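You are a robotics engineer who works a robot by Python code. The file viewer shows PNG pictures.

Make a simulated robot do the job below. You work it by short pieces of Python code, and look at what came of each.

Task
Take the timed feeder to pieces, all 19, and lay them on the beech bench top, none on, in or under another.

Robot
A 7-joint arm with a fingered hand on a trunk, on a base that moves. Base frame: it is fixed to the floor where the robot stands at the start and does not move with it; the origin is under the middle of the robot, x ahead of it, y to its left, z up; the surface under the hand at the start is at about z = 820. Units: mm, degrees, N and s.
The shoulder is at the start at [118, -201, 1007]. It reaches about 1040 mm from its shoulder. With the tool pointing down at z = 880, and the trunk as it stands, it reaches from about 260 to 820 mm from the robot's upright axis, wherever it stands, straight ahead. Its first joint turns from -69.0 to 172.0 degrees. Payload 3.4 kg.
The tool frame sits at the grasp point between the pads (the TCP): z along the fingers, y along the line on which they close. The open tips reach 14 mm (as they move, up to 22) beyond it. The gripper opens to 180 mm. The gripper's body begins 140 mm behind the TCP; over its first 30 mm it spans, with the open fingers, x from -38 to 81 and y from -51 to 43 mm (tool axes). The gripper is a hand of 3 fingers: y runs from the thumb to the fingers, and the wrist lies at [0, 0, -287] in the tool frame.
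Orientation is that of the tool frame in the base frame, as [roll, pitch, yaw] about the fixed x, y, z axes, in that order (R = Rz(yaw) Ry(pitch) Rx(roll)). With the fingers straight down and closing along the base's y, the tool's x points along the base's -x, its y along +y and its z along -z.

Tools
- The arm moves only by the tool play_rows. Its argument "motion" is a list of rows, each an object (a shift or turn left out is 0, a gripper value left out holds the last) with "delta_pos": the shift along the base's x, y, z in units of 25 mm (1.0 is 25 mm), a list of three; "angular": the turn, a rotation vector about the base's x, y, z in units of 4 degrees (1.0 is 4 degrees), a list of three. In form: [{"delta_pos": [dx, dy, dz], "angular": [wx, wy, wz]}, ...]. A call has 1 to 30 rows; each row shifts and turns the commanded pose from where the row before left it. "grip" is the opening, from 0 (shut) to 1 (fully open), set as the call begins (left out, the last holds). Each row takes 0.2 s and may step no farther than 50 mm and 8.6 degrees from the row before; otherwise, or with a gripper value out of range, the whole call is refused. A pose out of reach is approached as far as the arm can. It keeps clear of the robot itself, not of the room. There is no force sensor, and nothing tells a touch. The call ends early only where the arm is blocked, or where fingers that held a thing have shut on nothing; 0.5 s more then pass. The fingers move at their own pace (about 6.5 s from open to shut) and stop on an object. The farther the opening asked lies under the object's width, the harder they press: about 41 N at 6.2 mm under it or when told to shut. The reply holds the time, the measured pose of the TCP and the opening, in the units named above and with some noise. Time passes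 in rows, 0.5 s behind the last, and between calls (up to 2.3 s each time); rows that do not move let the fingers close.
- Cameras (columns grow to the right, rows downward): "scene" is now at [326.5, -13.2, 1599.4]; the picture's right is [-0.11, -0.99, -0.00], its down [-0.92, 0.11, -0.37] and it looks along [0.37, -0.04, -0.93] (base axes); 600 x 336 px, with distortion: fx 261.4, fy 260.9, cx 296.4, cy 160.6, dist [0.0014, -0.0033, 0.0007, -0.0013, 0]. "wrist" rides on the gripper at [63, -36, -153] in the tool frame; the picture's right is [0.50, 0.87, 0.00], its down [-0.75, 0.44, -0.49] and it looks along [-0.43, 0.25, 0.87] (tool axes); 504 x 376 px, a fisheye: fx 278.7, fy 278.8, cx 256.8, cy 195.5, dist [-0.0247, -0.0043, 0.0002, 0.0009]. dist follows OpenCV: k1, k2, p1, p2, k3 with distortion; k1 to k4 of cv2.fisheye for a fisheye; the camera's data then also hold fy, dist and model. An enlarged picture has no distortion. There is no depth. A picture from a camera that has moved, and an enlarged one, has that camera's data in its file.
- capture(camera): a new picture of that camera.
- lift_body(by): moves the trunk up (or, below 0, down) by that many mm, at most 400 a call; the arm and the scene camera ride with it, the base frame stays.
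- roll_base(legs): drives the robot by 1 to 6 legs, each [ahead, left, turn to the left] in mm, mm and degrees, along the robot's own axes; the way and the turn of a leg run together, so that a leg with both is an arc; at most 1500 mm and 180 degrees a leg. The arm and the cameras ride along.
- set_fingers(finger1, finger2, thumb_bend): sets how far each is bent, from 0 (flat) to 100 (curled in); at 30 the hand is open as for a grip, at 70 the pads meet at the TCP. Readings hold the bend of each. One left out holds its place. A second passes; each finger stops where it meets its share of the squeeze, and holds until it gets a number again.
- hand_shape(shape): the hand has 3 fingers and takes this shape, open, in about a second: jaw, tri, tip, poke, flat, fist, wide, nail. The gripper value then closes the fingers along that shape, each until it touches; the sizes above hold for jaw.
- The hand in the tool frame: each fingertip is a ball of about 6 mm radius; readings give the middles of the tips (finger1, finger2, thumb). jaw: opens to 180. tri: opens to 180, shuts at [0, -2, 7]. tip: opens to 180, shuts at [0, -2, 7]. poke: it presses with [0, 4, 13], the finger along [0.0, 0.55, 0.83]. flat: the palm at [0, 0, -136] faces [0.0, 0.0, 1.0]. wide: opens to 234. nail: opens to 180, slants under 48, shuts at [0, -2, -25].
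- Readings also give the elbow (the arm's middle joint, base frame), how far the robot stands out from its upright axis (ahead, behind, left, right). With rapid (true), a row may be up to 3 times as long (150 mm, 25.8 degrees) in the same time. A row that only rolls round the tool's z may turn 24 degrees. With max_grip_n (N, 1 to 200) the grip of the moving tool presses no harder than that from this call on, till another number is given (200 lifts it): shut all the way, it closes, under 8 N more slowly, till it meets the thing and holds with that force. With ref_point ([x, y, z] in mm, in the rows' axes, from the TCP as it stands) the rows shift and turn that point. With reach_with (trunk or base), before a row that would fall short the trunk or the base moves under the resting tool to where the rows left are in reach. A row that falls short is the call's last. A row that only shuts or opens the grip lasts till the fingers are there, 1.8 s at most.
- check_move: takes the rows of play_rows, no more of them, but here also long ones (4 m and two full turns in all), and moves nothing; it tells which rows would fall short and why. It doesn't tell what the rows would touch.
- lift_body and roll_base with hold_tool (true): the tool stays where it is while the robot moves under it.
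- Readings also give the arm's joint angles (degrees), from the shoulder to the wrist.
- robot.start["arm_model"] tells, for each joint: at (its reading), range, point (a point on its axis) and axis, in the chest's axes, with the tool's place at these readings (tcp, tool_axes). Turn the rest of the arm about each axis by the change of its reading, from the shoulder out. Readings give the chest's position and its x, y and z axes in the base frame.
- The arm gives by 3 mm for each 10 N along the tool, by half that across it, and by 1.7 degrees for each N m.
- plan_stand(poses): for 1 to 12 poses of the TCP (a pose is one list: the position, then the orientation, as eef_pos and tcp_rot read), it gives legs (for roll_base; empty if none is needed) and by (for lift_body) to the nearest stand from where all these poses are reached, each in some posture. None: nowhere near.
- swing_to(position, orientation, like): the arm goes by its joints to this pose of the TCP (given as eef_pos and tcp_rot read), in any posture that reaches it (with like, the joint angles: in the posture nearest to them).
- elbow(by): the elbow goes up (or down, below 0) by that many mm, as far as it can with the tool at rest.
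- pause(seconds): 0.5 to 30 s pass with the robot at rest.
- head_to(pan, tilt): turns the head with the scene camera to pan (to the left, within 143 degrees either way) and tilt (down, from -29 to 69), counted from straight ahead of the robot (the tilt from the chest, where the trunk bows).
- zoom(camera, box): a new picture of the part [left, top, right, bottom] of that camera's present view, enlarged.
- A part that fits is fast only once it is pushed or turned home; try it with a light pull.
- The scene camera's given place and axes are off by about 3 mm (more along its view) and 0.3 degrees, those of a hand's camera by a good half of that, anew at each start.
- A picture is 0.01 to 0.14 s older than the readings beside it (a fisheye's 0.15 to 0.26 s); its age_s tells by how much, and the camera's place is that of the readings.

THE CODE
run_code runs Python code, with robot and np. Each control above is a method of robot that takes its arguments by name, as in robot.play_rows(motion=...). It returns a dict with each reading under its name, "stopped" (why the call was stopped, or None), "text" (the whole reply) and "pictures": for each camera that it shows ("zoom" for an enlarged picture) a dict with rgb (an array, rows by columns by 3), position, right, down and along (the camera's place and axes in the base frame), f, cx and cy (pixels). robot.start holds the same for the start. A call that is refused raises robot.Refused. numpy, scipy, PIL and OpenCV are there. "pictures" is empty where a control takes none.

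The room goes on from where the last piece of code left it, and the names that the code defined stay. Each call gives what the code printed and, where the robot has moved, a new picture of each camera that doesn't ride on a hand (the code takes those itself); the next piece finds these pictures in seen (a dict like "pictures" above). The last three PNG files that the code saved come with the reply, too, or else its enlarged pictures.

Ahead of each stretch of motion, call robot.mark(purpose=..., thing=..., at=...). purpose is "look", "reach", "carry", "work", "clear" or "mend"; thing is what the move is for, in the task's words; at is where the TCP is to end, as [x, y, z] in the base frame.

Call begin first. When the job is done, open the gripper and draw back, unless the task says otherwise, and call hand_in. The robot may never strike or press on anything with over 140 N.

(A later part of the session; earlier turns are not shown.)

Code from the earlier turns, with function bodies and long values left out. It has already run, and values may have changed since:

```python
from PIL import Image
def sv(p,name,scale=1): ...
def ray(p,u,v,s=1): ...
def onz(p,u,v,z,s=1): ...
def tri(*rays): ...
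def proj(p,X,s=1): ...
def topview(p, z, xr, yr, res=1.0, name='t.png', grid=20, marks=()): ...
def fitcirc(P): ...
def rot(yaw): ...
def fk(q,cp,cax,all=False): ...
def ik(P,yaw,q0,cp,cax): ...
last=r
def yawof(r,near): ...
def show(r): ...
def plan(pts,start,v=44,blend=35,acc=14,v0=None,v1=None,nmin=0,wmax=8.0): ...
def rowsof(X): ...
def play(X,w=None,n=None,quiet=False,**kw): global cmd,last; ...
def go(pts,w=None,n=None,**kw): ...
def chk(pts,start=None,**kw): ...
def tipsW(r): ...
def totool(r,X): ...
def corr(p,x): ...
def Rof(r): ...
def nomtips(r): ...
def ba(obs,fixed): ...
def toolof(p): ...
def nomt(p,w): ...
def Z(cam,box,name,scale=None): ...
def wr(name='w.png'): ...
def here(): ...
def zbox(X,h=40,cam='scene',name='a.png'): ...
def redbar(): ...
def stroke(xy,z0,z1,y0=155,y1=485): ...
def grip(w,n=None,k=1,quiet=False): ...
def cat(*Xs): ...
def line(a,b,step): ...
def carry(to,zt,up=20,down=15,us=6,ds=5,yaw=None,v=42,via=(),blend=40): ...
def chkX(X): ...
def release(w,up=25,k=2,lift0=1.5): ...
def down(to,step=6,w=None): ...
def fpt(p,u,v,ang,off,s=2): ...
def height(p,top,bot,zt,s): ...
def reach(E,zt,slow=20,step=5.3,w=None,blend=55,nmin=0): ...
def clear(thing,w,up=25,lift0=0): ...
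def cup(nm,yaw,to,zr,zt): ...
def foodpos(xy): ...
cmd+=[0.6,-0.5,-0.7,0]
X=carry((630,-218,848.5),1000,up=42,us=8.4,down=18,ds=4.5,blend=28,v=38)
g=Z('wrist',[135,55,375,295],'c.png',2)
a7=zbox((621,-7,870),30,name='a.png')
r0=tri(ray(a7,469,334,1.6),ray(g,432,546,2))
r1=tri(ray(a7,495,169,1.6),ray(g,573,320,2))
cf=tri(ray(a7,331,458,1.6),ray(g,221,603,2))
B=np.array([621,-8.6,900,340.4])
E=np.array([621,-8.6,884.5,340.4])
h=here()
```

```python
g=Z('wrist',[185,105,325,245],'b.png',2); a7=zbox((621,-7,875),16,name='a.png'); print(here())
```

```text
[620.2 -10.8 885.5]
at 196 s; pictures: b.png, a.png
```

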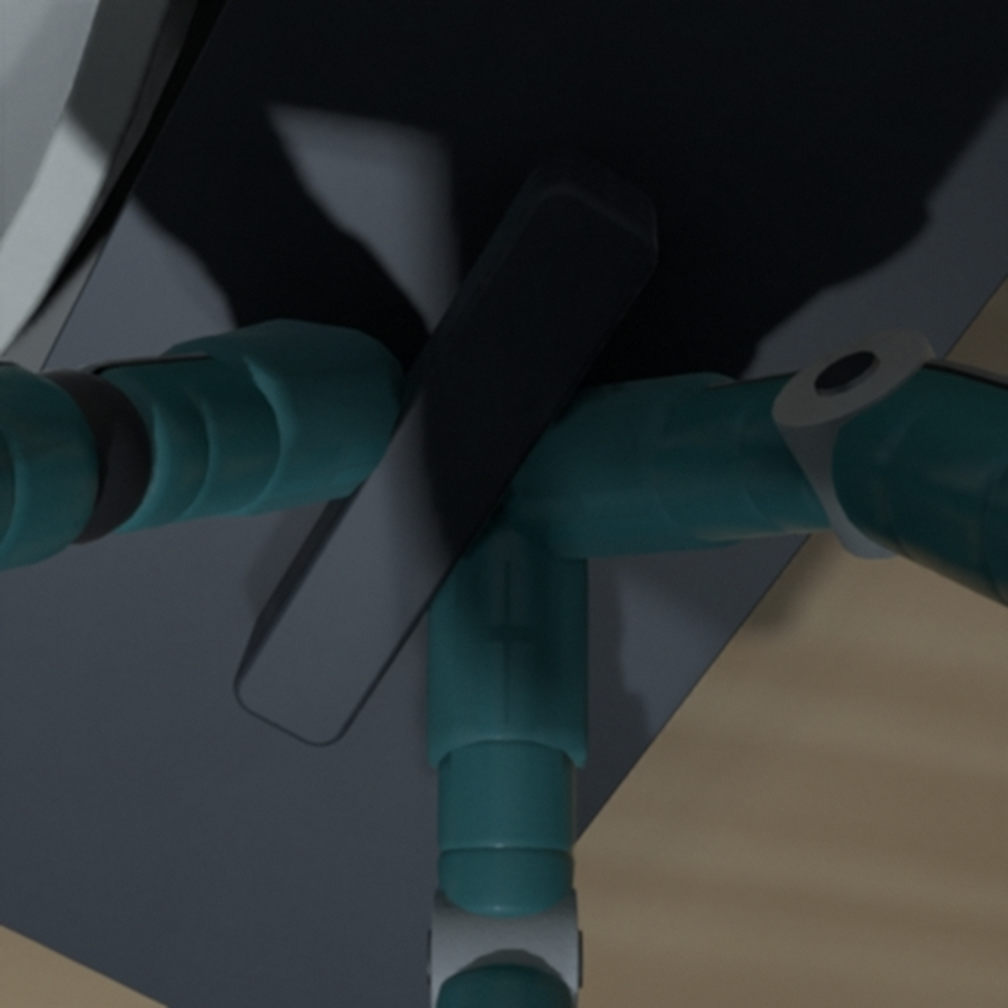

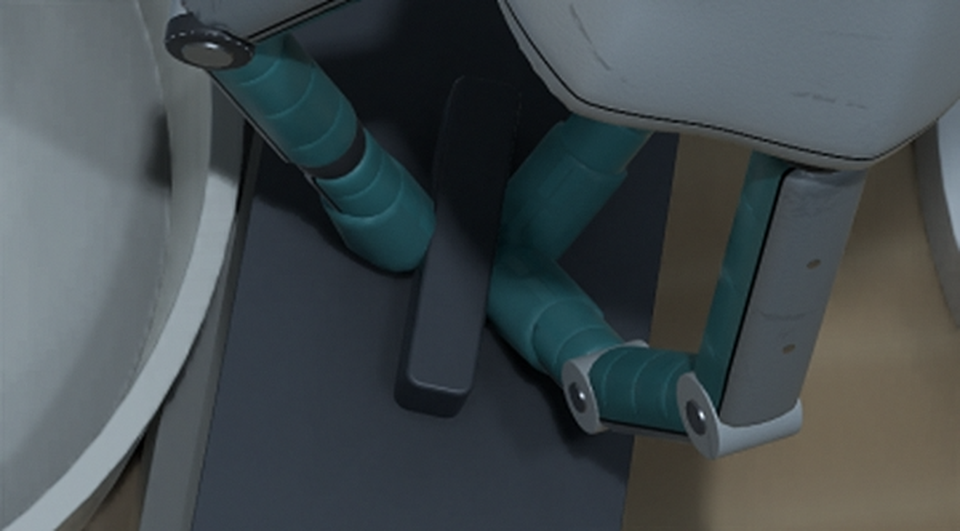

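```python
r0=tri(ray(a7,438,386,1.6),ray(g,275,730,2)); r1=tri(ray(a7,492,80,1.6),ray(g,604,195,2)); print(r0,r1,np.linalg.norm(r0[0]-r1[0]),totool(last,(r0[0]+r1[0])/2))
print(tipsW(last),proj(a7,tipsW(last),1.6),proj(g,tipsW(last),2))
print(height(a7,(438,386),(425,412),r0[0][2],1.6))
im=np.clip(g['rgb'].astype(float)*2.5,0,255).astype(np.uint8); Image.fromarray(im).resize((1008,1008)).save('b.png')
```

```text
(array([595. ,   7.7, 886.6]), [1.3, 1.3]) (array([650.5, -13.5, 884.4]), [0.5, 0.5]) 59.49404030355984 [ 0.  -9.1 -0.6]
[[621.1 -16.6 881.3]
 [614.3 -13.8 880.5]
 [625.2   3.5 881. ]] [[543.6 240. ]
 [535.  279.3]
 [426.  231. ]] [[564.1 497.7]
 [520.6 553. ]
 [355.6 418.6]]
13.314375810505567
at 196 s; pictures: b.png
```

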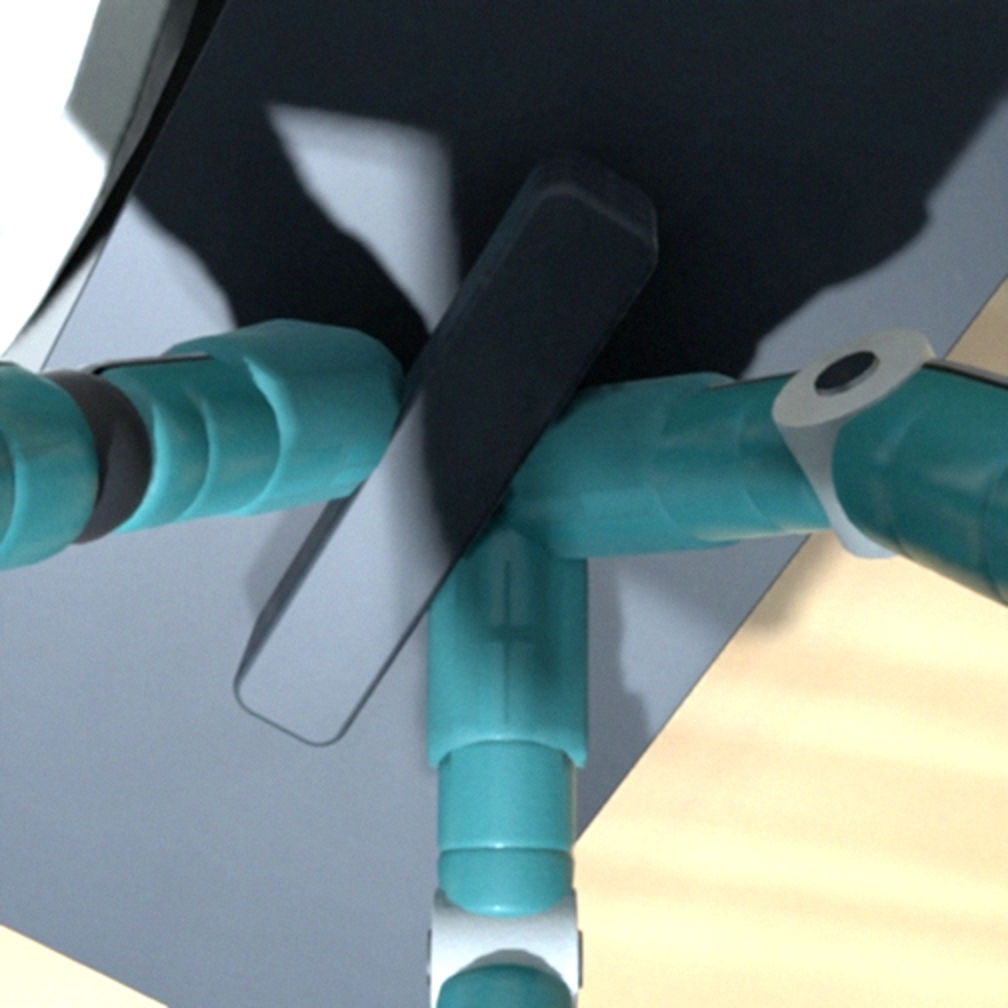

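```python
cmd[:3]=here()
robot.mark(purpose='carry',thing='battery cover of the timed feeder',at=[620,-11,925])
play(line(cmd,cmd+[0,0,14,0],3.5)); print(here())
g=Z('wrist',[135,55,375,295],'c.png',2); a7=zbox((621,-7,870),30,name='a.png')
```

```text
t 197.4 pos [621.2, -10.4, 900.1] rot [179.7, 0.2, -19.4] | cmd [620.2 -10.8 899.5 340.5] | w 21.3 bend [71.0, 71.0, 63.0] tips [[4.1, 3.2, 3.9], [-4.2, 2.8, 3.3], [0.2, -16.0, 3.9]] q [148.5, 55.8, -113.7, 102.0, -67.8, 95.4, -28.0] stopped None
  >> joints allow a turn about the tool's z of: [210.0, -140.0]
[621.1 -10.8 900. ]
at 197 s; pictures: scene, c.png, a.png
```

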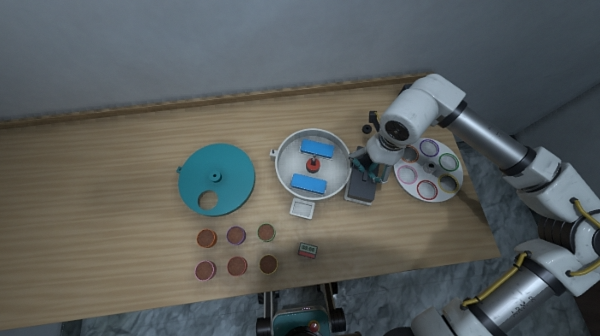

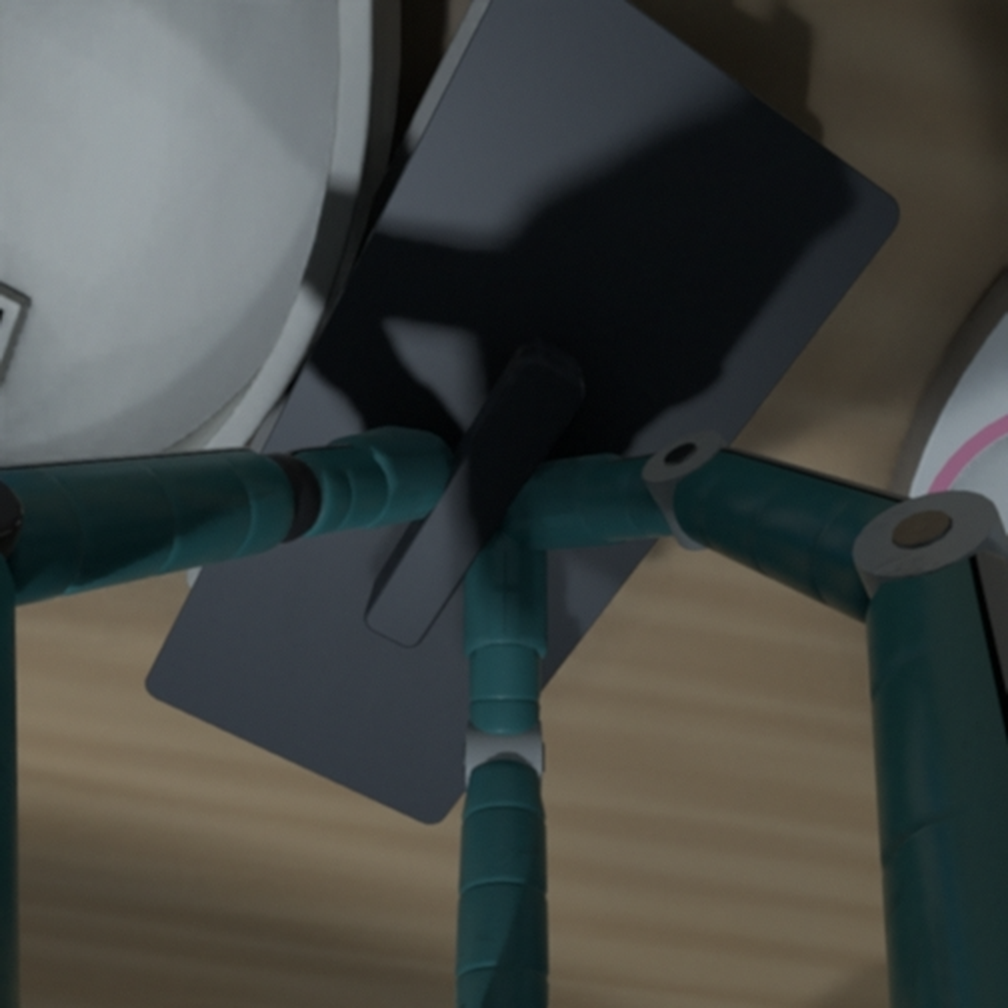

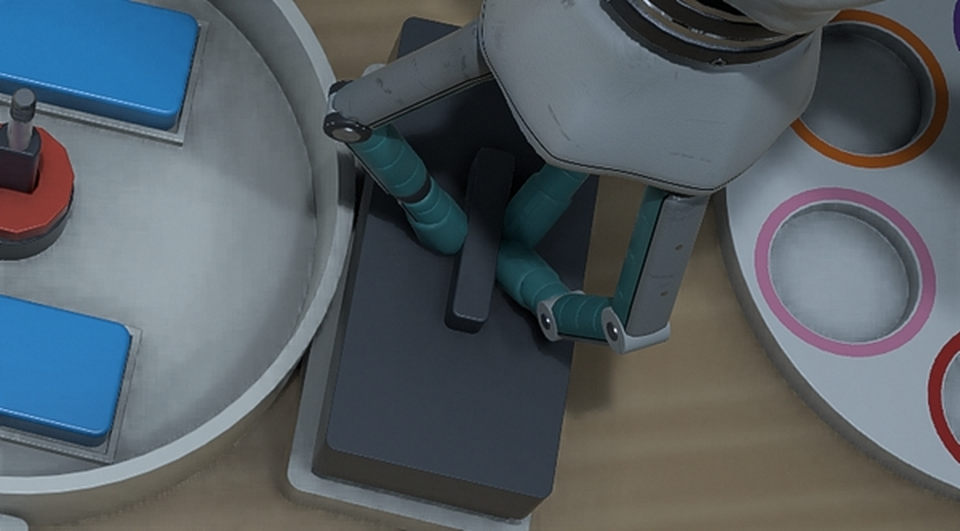

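```python
X=carry((425,-235,876),950,up=24,us=6,down=0,yaw=270,blend=25,v=32); assert chkX(X)
robot.mark(purpose='carry',thing='battery cover of the timed feeder',at=[425,-235,859])
play(X); print(here())
g=Z('wrist',[135,55,375,295],'c.png',1.5); a7=zbox((430,-235,850),30,name='a.png'); bs=zbox((621,-7,850),30,name='b.png')
```

```text
18 rows: would fall short: row 12, 13, 14, 15 (row 12: joint 1, 6 at its end (1 is at the shoulder); short by 21.0 mm and 5.0 degrees; another posture of the arm reaches the last pose; with reach_with the robot looks for a place from which the rows are in reach)
Traceback (most recent call last):
  File "code53", line 1, in <module>
    X=carry((425,-235,876),950,up=24,us=6,down=0,yaw=270,blend=25,v=32); assert chkX(X)
                                                                                ~~~~^^^
AssertionError
at 197 s; pictures: scene
```

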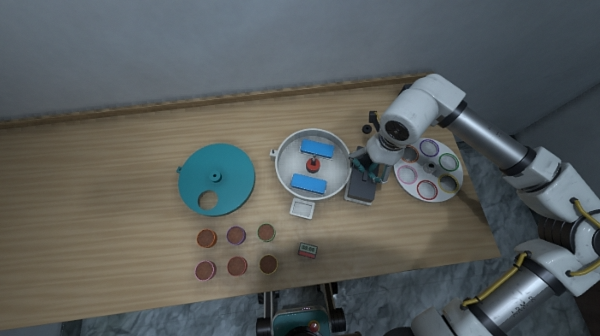

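```python
def cpath(to,yaw,z1,z2):
    A=cmd+[0,0,24,0]
    return cat(line(cmd,A,6),plan([(A[0],A[1],z1,A[3]),(to[0],to[1],z2,yaw),(to[0],to[1],876,yaw)],A,v=32,v0=10,v1=8,acc=10,blend=22))
for to,yaw,z1,z2 in [((425,-235),270,945,905),((440,-215),270,945,910),((440,-180),270,945,910),((450,-150),270,945,915)]:
    X=cpath(to,yaw,z1,z2); X=cat(X,line(X[-1],X[-1]-[0,0,18,0],18),line(X[-1]-[0,0,18,0],X[-1]+[0,0,25,0],45)); print(to,yaw); chkX(X)
```

```text
(425, -235) 270
20 rows: would fall short: row 13, 14, 15, 16, 20 (row 13: joint 1, 6 at its end (1 is at the shoulder); short by 15.0 mm and 3.0 degrees; another posture of the arm reaches the last pose; with reach_with the robot looks for a place from which the rows are in reach)
(440, -215) 270
19 rows: would fall short: row 13, 14, 15 (row 13: joint 1, 6 at its end (1 is at the shoulder); short by 21.0 mm and 5.0 degrees; another posture of the arm reaches the last pose; with reach_with the robot looks for a place from which the rows are in reach)
(440, -180) 270
19 rows: would fall short: row 14, 15 (row 14: joint 1, 6 at its end (1 is at the shoulder); short by 27.0 mm and 7.0 degrees; another posture of the arm reaches the last pose; with reach_with the robot looks for a place from which the rows are in reach)
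(450, -150) 270
19 rows: would fall short: row 14, 15 (row 14: joint 1, 6 at its end (1 is at the shoulder); short by 4.0 mm and 1.0 degrees; another posture of the arm reaches the last pose; with reach_with the robot looks for a place from which the rows are in reach)
at 197 s; pictures: scene
```

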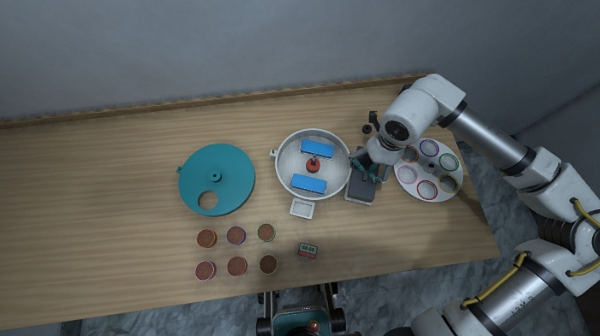

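```python
for to,yaw,z1,z2 in [((852,-6),340.5,945,935),((410,0),340.5,930,900),((420,-80),340.5,930,900),((410,90),400,930,900),((470,-100),340.5,930,900),((850,150),400,950,940)]:
    X=cpath(to,yaw,z1,z2); X=cat(X,line(X[-1],X[-1]-[0,0,40,0],40),line(X[-1]-[0,0,40,0],X[-1]+[0,0,25,0],45)); print(to,yaw); chkX(X)
```

```text
(852, -6) 340.5
19 rows: every row is in reach
(410, 0) 340.5
17 rows: every row is in reach
(420, -80) 340.5
17 rows: every row is in reach
(410, 90) 400
18 rows: every row is in reach
(470, -100) 340.5
16 rows: every row is in reach
(850, 150) 400
21 rows: every row is in reach
at 197 s; pictures: scene
```

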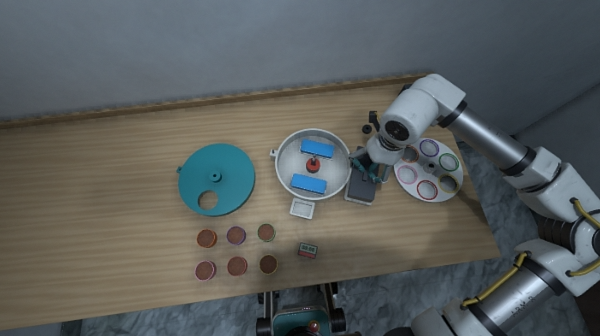

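```python
X=cpath((853,-6),340.5,948,940)
robot.mark(purpose='carry',thing='battery cover of the timed feeder',at=[853,-6,859])
play(X); print(here())
g=Z('wrist',[135,55,375,295],'c.png',1.5); a7=zbox((840,0,850),30,name='a.png'); bs=zbox((621,-7,850),30,name='b.png')
```

```text
t 201.4 pos [854.4, -7.1, 877.2] rot [179.7, 0.2, -19.4] | cmd [853.   -6.  876.  340.5] | w 21.3 bend [71.0, 71.0, 63.0] tips [[4.1, 3.2, 3.9], [-4.2, 2.8, 3.3], [0.2, -16.0, 3.9]] q [131.6, 28.5, -113.8, 46.6, -67.7, 94.6, -55.8] stopped None
  >> joints allow a turn about the tool's z of: [230.0, -110.0]
[855.1  -6.6 876.9]
at 201 s; pictures: scene, c.png, a.png, b.png
```

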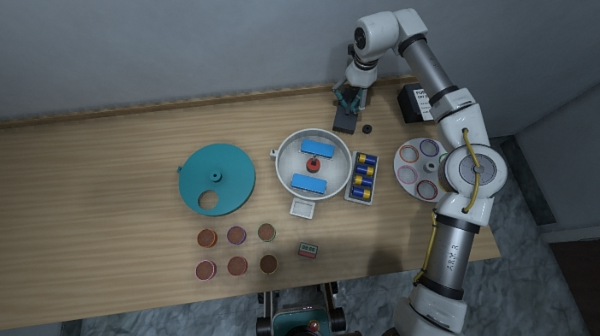

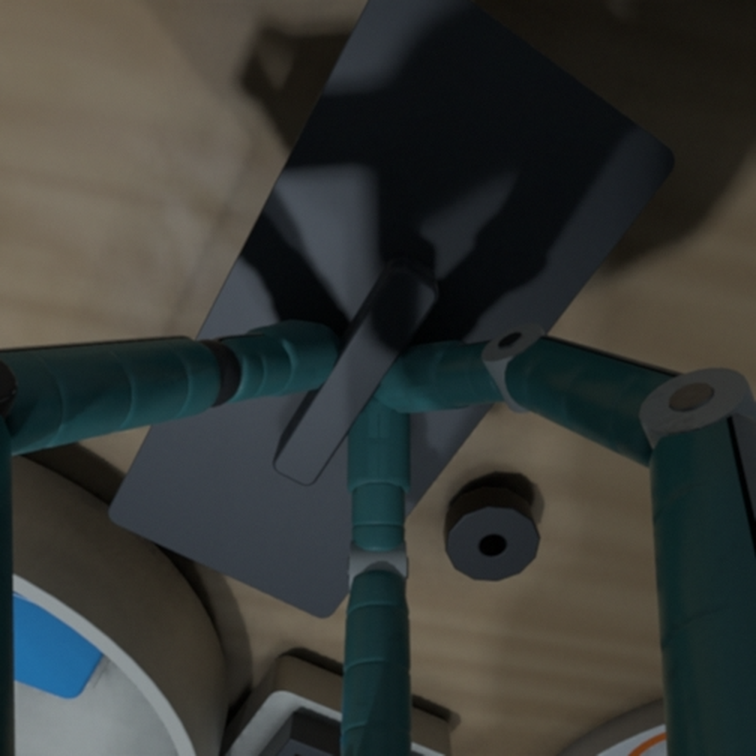

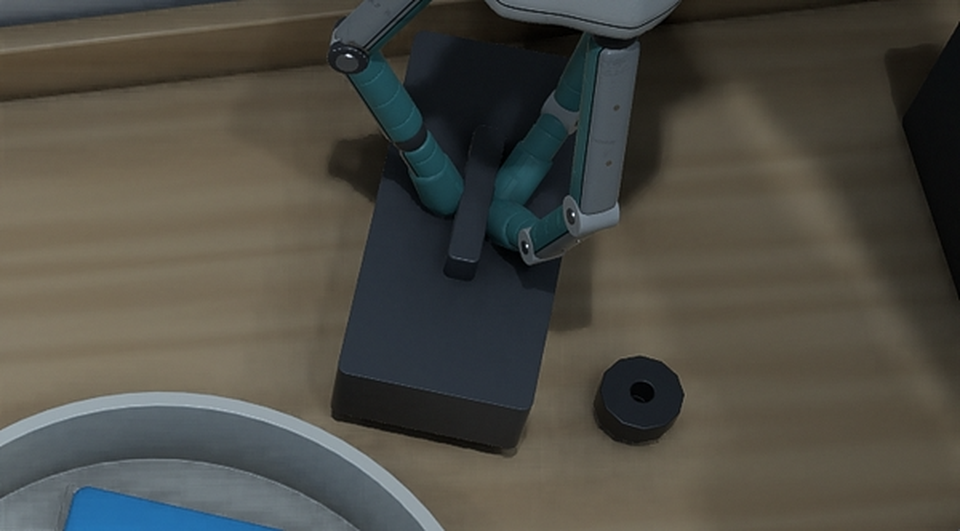

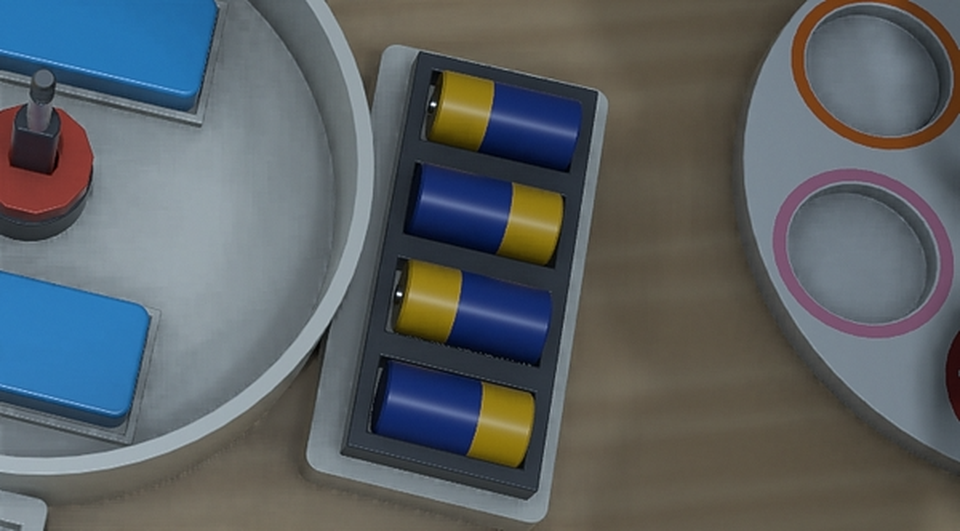

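```python
play(line(cmd,[853,-6,857.5,340.5],3.8)); h=here(); print(h)
if h[2]-cmd[2]<1.8:
    go([cmd+[0,0,-2.5,0]]); h=here(); print(h)
clear('battery cover of the timed feeder',44,up=25,lift0=2)
a7=zbox((840,0,850),30,name='a.png'); bs2=zbox((621,-7,850),30,name=None); bw0=zbox((640,-10,850),45,'wrist',name='c.png'); bs3=zbox((590,5,850),14,name='b.png')
```

```text
t 202.8 pos [853.6, -6.2, 863.4] rot [179.9, 0.0, -19.5] | cmd [853.   -6.  857.5 340.5] | w 21.3 bend [71.0, 71.0, 63.0] tips [[4.1, 3.2, 3.9], [-4.2, 2.8, 3.3], [0.2, -16.0, 3.9]] q [130.6, 29.2, -113.7, 48.1, -68.1, 93.1, -55.1] stopped None
  >> joints allow a turn about the tool's z of: [230.0, -110.0]
[854.   -6.6 863.4]
t 206.0 pos [853.4, -5.1, 881.0] rot [179.7, 0.2, -19.5] | cmd [853.   -6.  882.5 340.5] | w 44.2 bend [60.0, 60.0, 60.0] tips [[24.2, 13.5, 6.6], [-24.0, 14.7, 7.2], [-0.2, -27.7, 6.7]] q [131.8, 28.4, -113.2, 46.7, -68.0, 95.2, -55.6] stopped None
  >> joints allow a turn about the tool's z of: [230.0, -110.0]
at 206 s; pictures: scene, a.png, c.png, b.png
```

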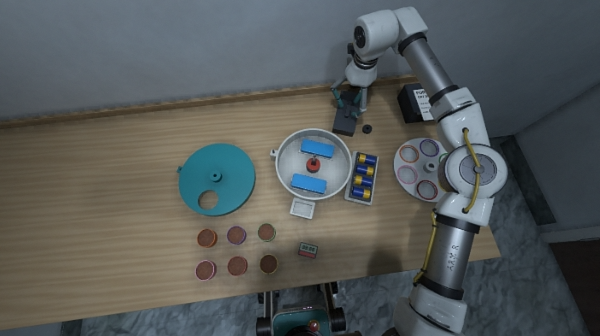

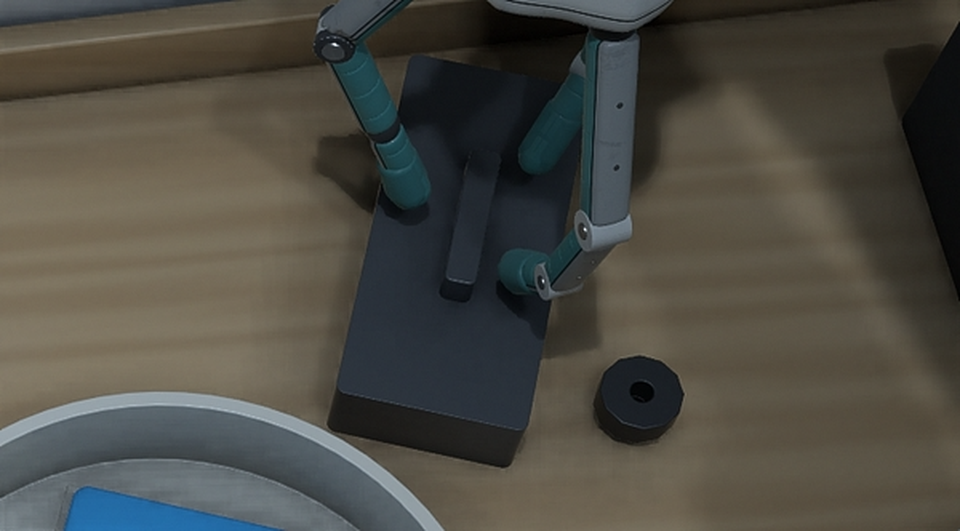

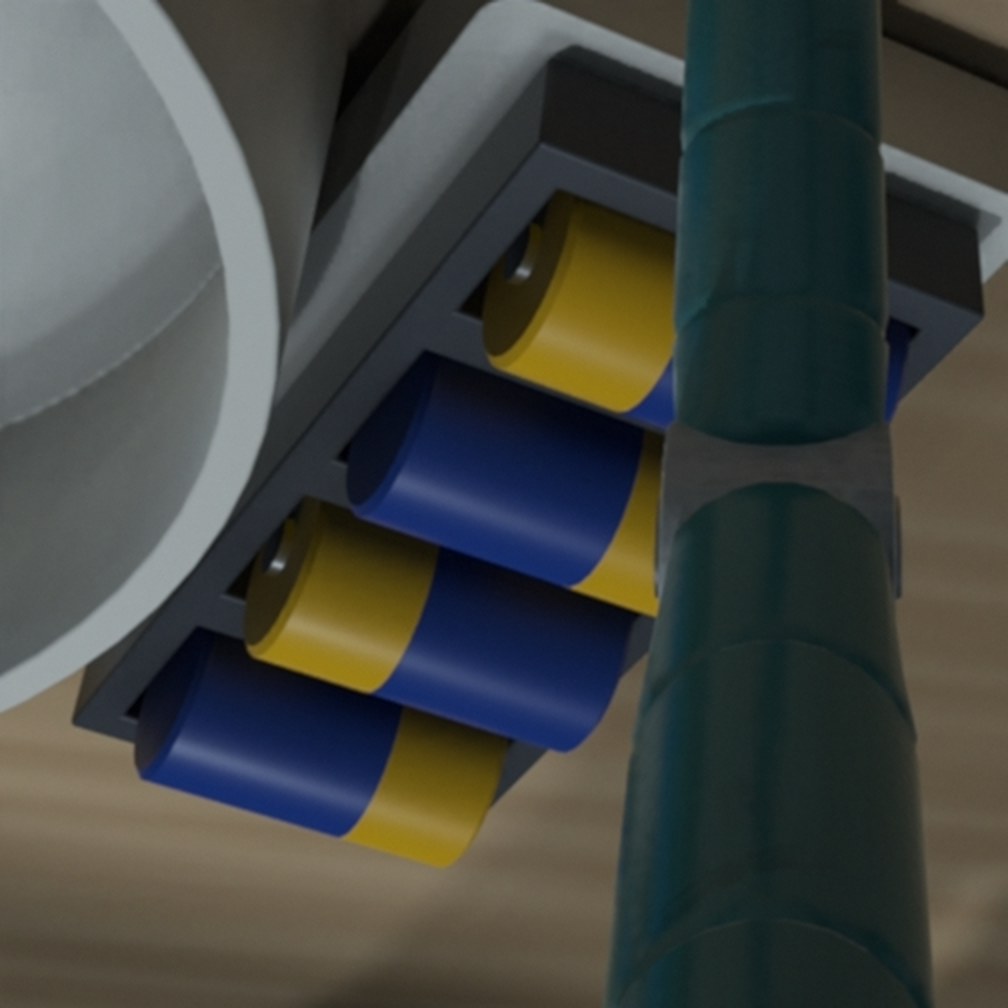

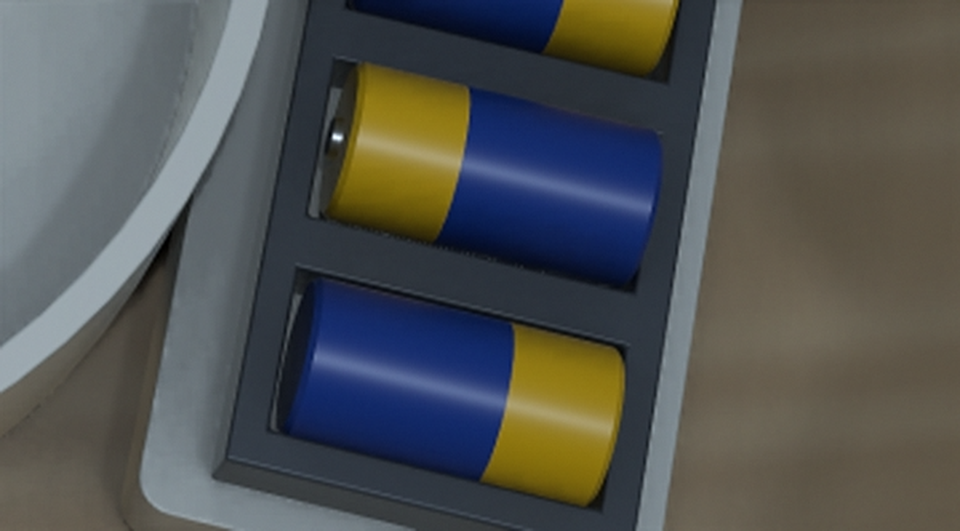

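```python
H={}
for nm,u1,u2 in [('BL',(421,51),(541,143)),('BR',(598,92),(984,313)),('FL',(347,447),(74,722)),('n1',(431,107),(512,256)),('n3',(397,296),(270,551)),('p3',(385,332),(218,597)),('p4',(366,433),(120,716)),('p1',(419,140),(453,312))]:
    t=tri(ray(bs,*u1,1.6),ray(bw0,*u2,2)); H[nm]=t[0]; print(nm,t)
zt_=np.mean([H[k][2] for k in('BL','BR','FL')]); H['FR']=onz(bs,537,491,zt_,1.6)
hc=np.mean([H[k] for k in('BL','BR','FL','FR')],0); dd=H['BL']+H['BR']-H['FL']-H['FR']; print(hc,np.degrees(np.arctan2(dd[1],dd[0])),np.linalg.norm(dd)/2,np.linalg.norm(H['BL']-H['BR']))
topview(bs,H['n1'][2],(530,720),(-90,90),0.2,'t.png',10);
f1=Z('wrist',[255,105,345,195],'c.png',2)
```

```text
BL (array([701.8,  -2.1, 852.7]), [0.9, 0.9])
BR (array([679.6, -61. , 852.1]), [1.0, 1.0])
FL (array([563.9,  49.9, 851.8]), [1.4, 1.4])
n1 (array([680.4,  -1.3, 852.5]), [0.8, 0.8])
n3 (array([613.4,  24. , 852.8]), [0.9, 0.9])
p3 (array([601.3,  30.5, 852.8]), [1.0, 1.0])
p4 (array([567.7,  43.1, 852.4]), [1.2, 1.2])
p1 (array([668.6,   5.1, 852.6]), [1.2, 1.2])
[621.9  -5.2 852.2] -20.90489075857115 147.32072445621196 62.948625865026024
at 206 s; pictures: t.png, c.png
```

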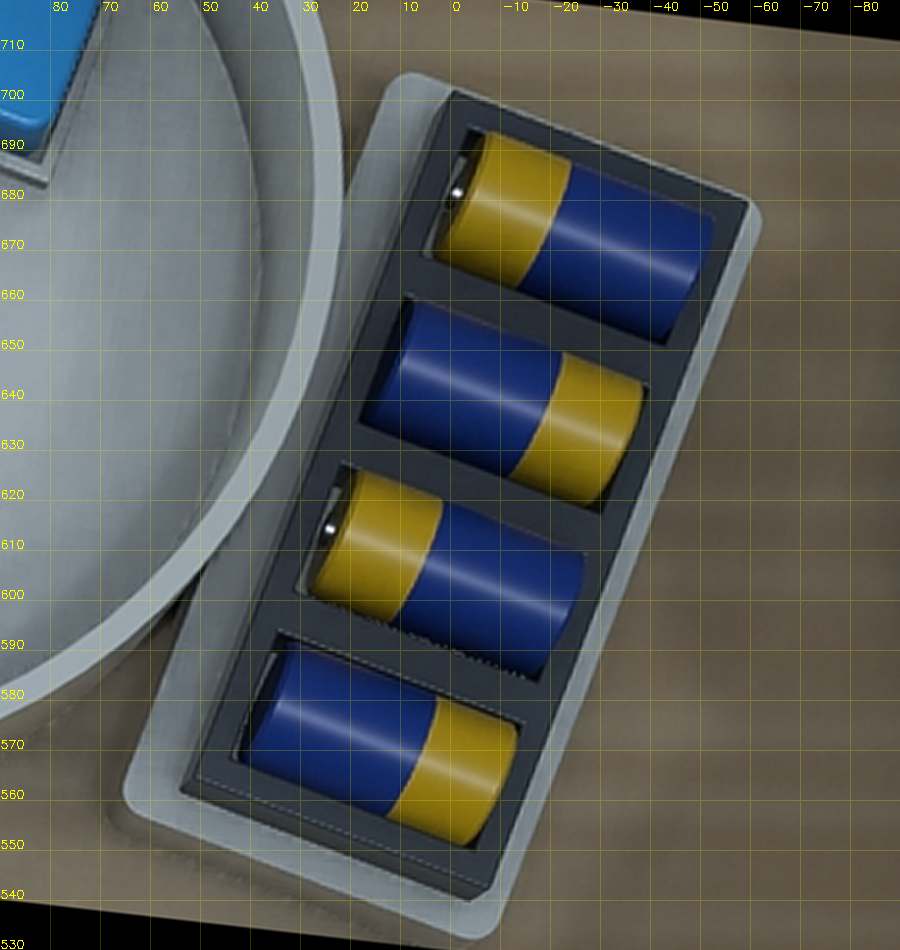

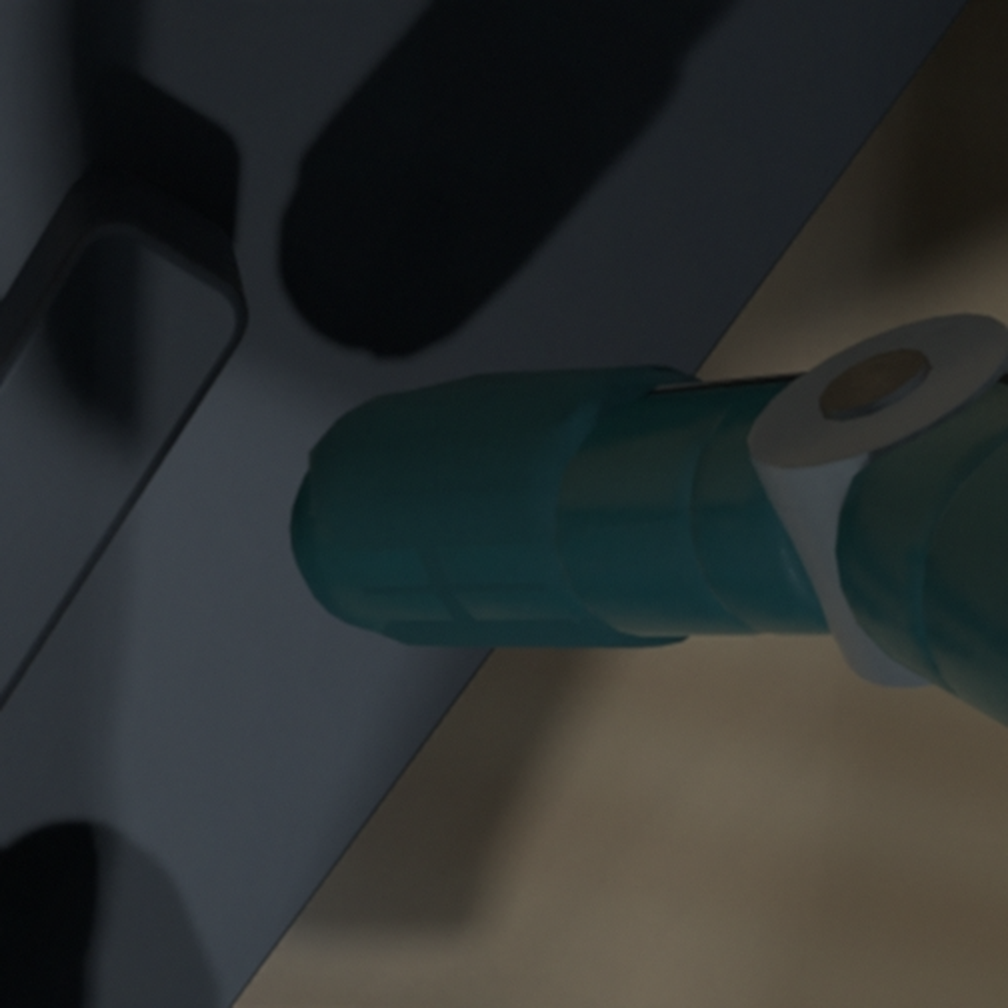

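```python
ang=np.radians(-20.7); U=np.array([np.cos(ang),np.sin(ang)]); Vv=np.array([-np.sin(ang),np.cos(ang)]); HC=np.array([622,-5.5])
T4=HC+(-53.7+4.4)*U-1*Vv
robot.mark(purpose='reach',thing='first battery of the timed feeder',at=[*map(float,T4),866])
reach((*T4,886,429.3),925,slow=0,blend=35)
g=Z('wrist',[175,85,335,245],'c.png',2); a7=zbox((585,8,860),17,name='a.png')
i1=topview(g,852.5,(530,650),(-50,70),0.2,None,10); i2=topview(a7,852.5,(530,650),(-50,70),0.2,None,10)
Image.fromarray(np.hstack([i1,i2])).save('t.png')
```

```text
16 rows: every row is in reach
t 209.8 pos [576.1, 13.1, 885.3] rot [179.8, 0.1, 69.3] | cmd [575.5  11.  886.  429.3] | w 44.1 bend [60.0, 60.0, 60.0] tips [[24.2, 13.5, 6.6], [-24.0, 14.7, 7.2], [-0.2, -27.7, 6.7]] q [142.4, 58.6, -104.6, 111.6, -69.7, 96.9, -107.5] stopped None
  >> joints allow a turn about the tool's z of: [290.0, -60.0]
at [576.1  12.6 885.1]
at 210 s; pictures: scene, c.png, a.png, t.png
```

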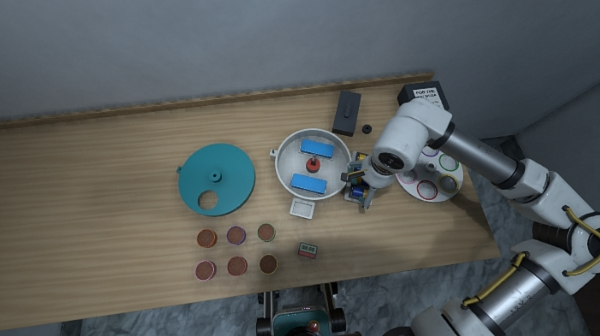

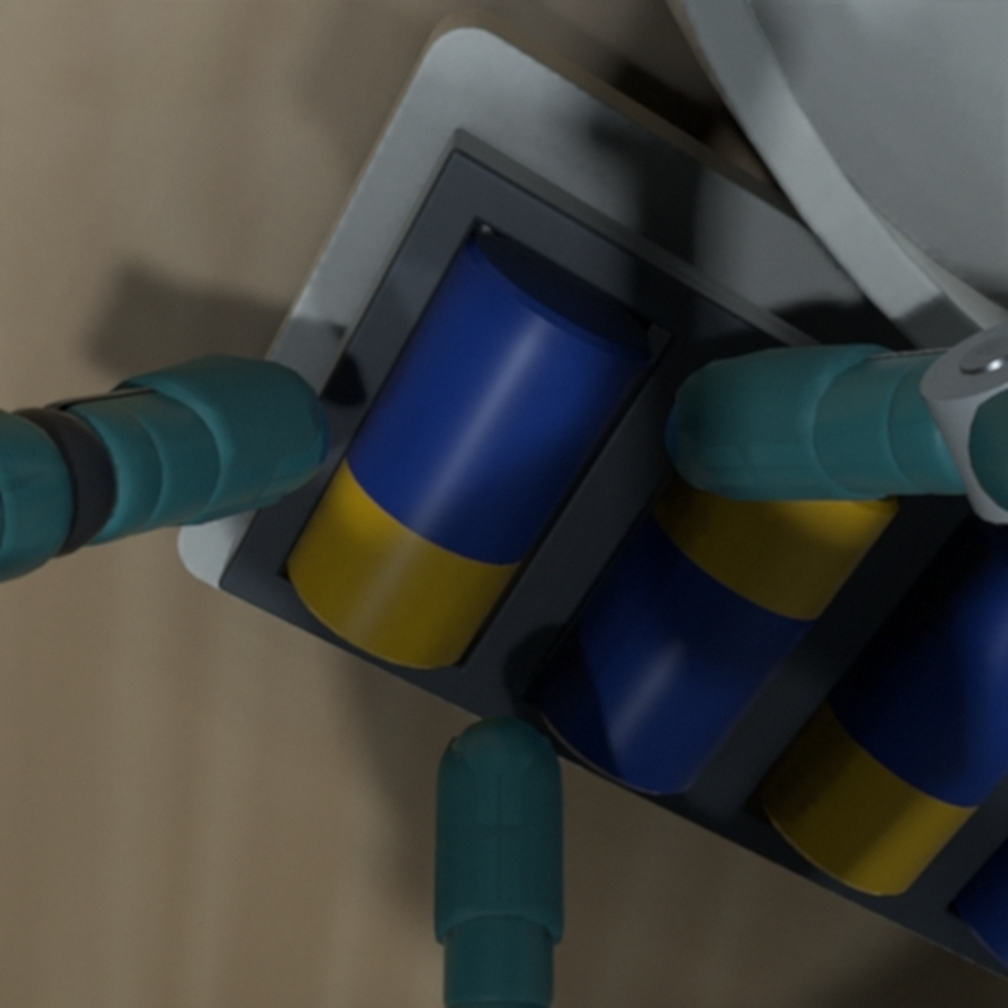

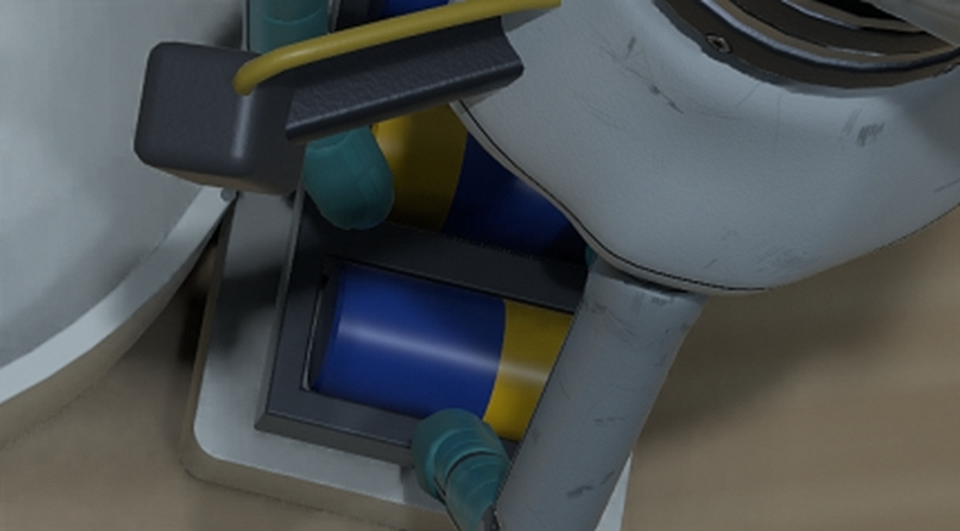

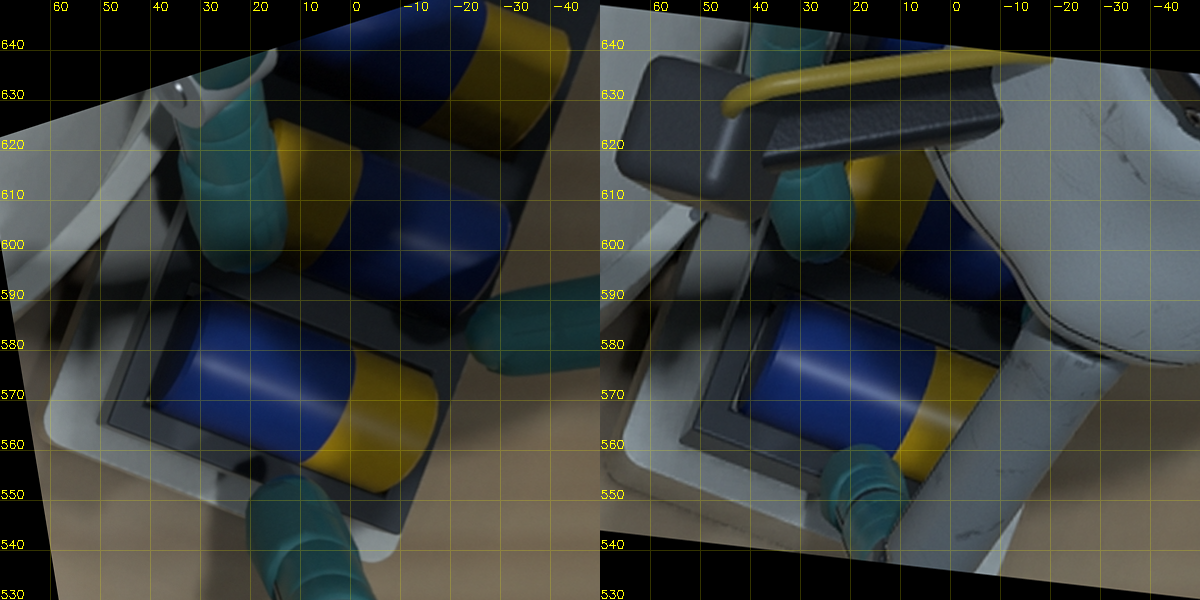

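```python
t_,R_=toolof(g['raw']); print(t_)
P=np.array([onz(g,*uv,852.5,2) for uv in [(476,216),(673,331),(275,575),(462,667)]]); print(P,P.mean(0))
rel=P[:,:2]-t_[:2]; print('u',rel@U,'v',rel@Vv, (rel@U).mean(),(rel@Vv).mean())
print('tips',(tipsW(last)[:,:2]-last['eef_pos'][:2])@U)
for y in (-135,15):
    X=cat(line(cmd,cmd-[0,0,20,0],20),plan([cmd+[0,0,10,0],(445,y,890,360),(445,y,845,360),(445,y,900,360),(*T4,900,429)],cmd-[0,0,20,0],blend=3)); chkX(X)
```

```text
[576.1  12.  884.9]
[[568.9  41.7 852.5]
 [593.8  32.2 852.5]
 [550.2  -7.  852.5]
 [575.8 -16.5 852.5]] [572.2  12.6 852.5]
u [-17.3   9.4 -17.5   9.7] v [ 25.2  25.2 -27.  -26.8] -3.9006794767143345 -0.8449679328741189
tips [ 13.5  14.7 -27.7]
24 rows: every row is in reach
24 rows: every row is in reach
at 210 s; pictures: scene
```

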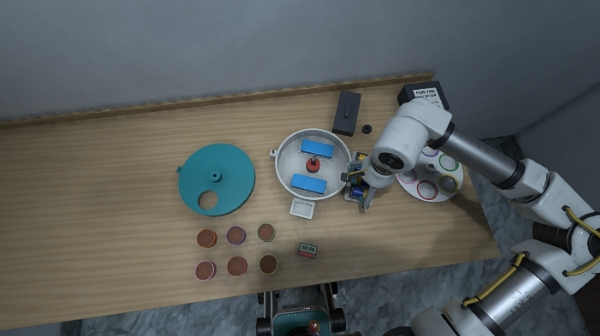

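```python
E=np.r_[cmd[:2]-0.9*Vv,865.5,429.3]; B=E+[0,0,5,0]
play(cat(line(cmd,B,4),line(B,E,2.5))); print(here())
g=Z('wrist',[185,105,325,245],'b.png',1.5)
play(line(cmd,cmd+np.r_[3.2*U,0,0],1.1),w=27,n=12); print(here())
g=Z('wrist',[185,105,325,245],'c.png',2); a7=zbox((585,8,860),14,name='a.png')
```

```text
t 211.3 pos [574.2, 10.1, 867.5] rot [179.7, 0.0, 69.3] | cmd [575.2  10.1 865.5 429.3] | w 44.4 bend [60.0, 60.0, 60.0] tips [[24.5, 13.6, 6.2], [-24.0, 14.7, 7.2], [-0.2, -27.7, 6.7]] q [140.8, 59.4, -105.0, 112.9, -71.4, 95.4, -107.2] stopped None
  >> joints allow a turn about the tool's z of: [290.0, -60.0]
[574.1  11.1 867.3]
t 212.4 pos [576.4, 9.1, 866.9] rot [179.8, 0.1, 69.3] | cmd [578.2   9.  865.5 429.3] | w 33.4 bend [65.0, 65.0, 62.0] tips [[15.0, 9.5, 5.8], [-14.3, 9.0, 5.5], [0.6, -25.1, 7.0]] q [140.4, 59.4, -105.0, 112.3, -71.6, 95.5, -107.8] stopped None
  >> joints allow a turn about the tool's z of: [290.0, -60.0]
[576.5   9.3 866.5]
at 212 s; pictures: scene, b.png, c.png, a.png
```

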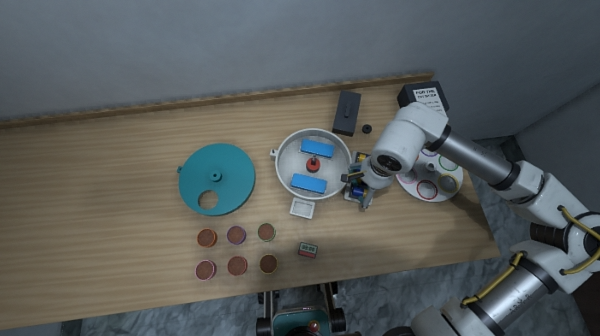

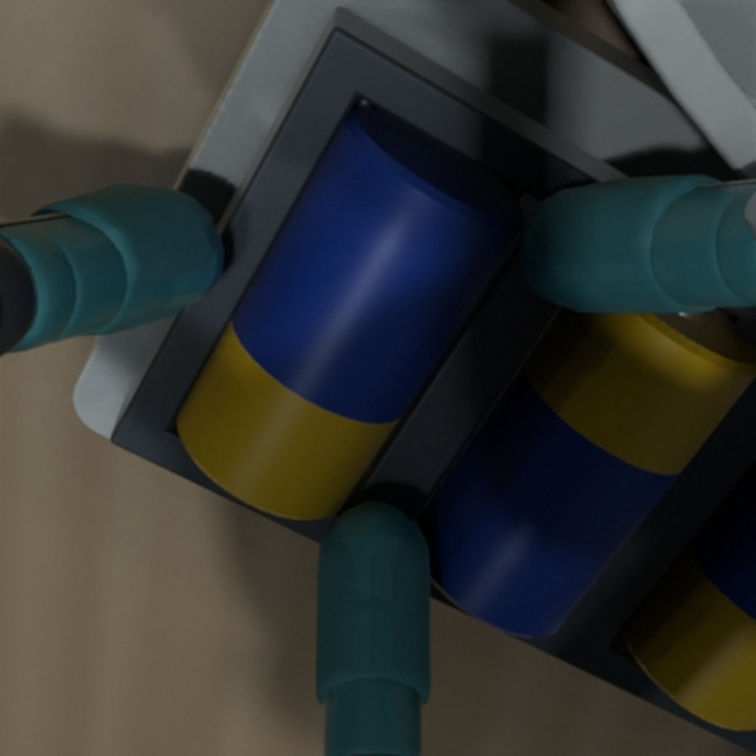

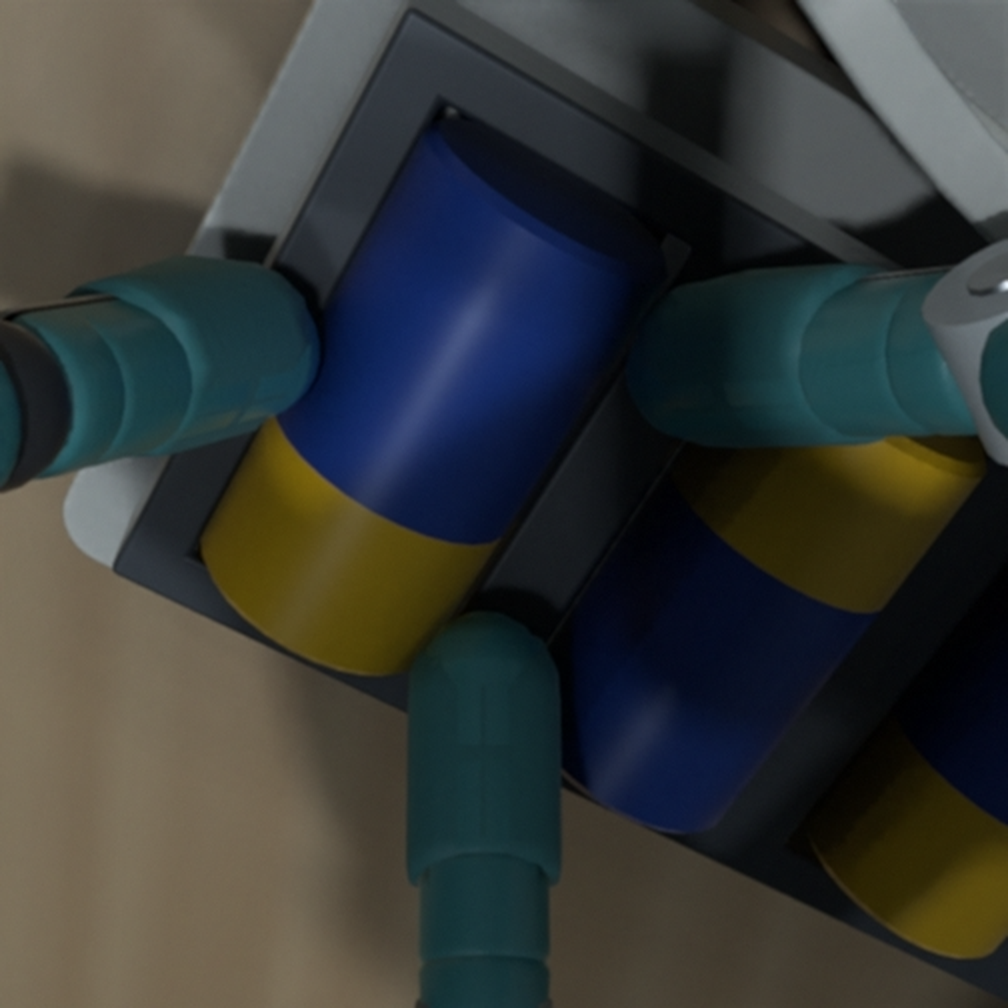

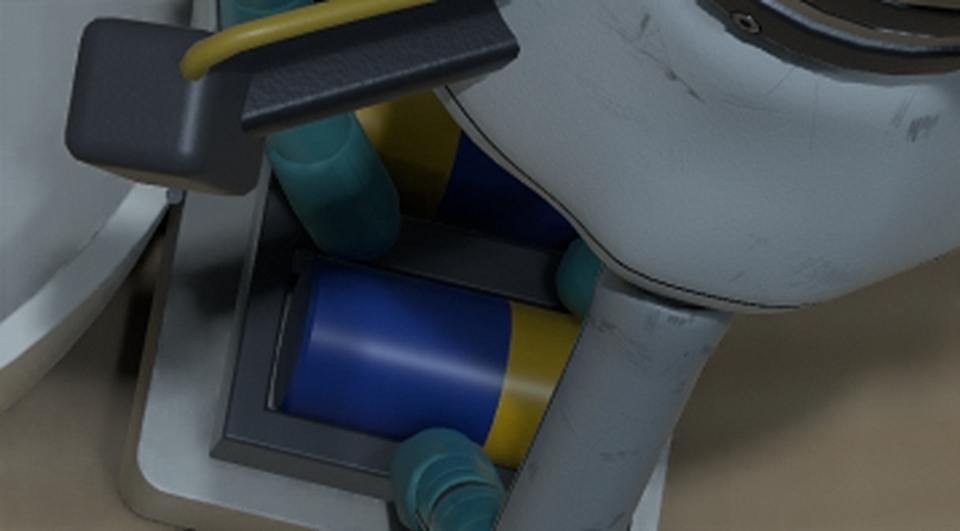

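```python
robot.mark(purpose='carry',thing='first battery of the timed feeder',at=[578,9,890])
play(cat(line(cmd,cmd+[0,0,8,0],2.7),line(cmd+[0,0,8,0],cmd+[0,0,24,0],5.4))); print(here())
g=Z('wrist',[185,105,325,245],'c.png',2); a7=zbox((585,8,860),14,name='a.png')
```

```text
t 214.2 pos [578.2, 9.9, 889.3] rot [179.8, 0.1, 69.3] | cmd [578.2   9.  889.5 429.3] | w 25.9 bend [64.0, 64.0, 64.0] tips [[16.9, 10.4, 7.3], [-17.0, 8.7, 7.8], [0.1, -19.8, 8.2]] q [144.0, 58.5, -105.4, 110.9, -69.1, 97.3, -108.3] stopped None
  >> joints allow a turn about the tool's z of: [290.0, -60.0]
[578.4  10.  889.2]
at 214 s; pictures: scene, c.png, a.png
```

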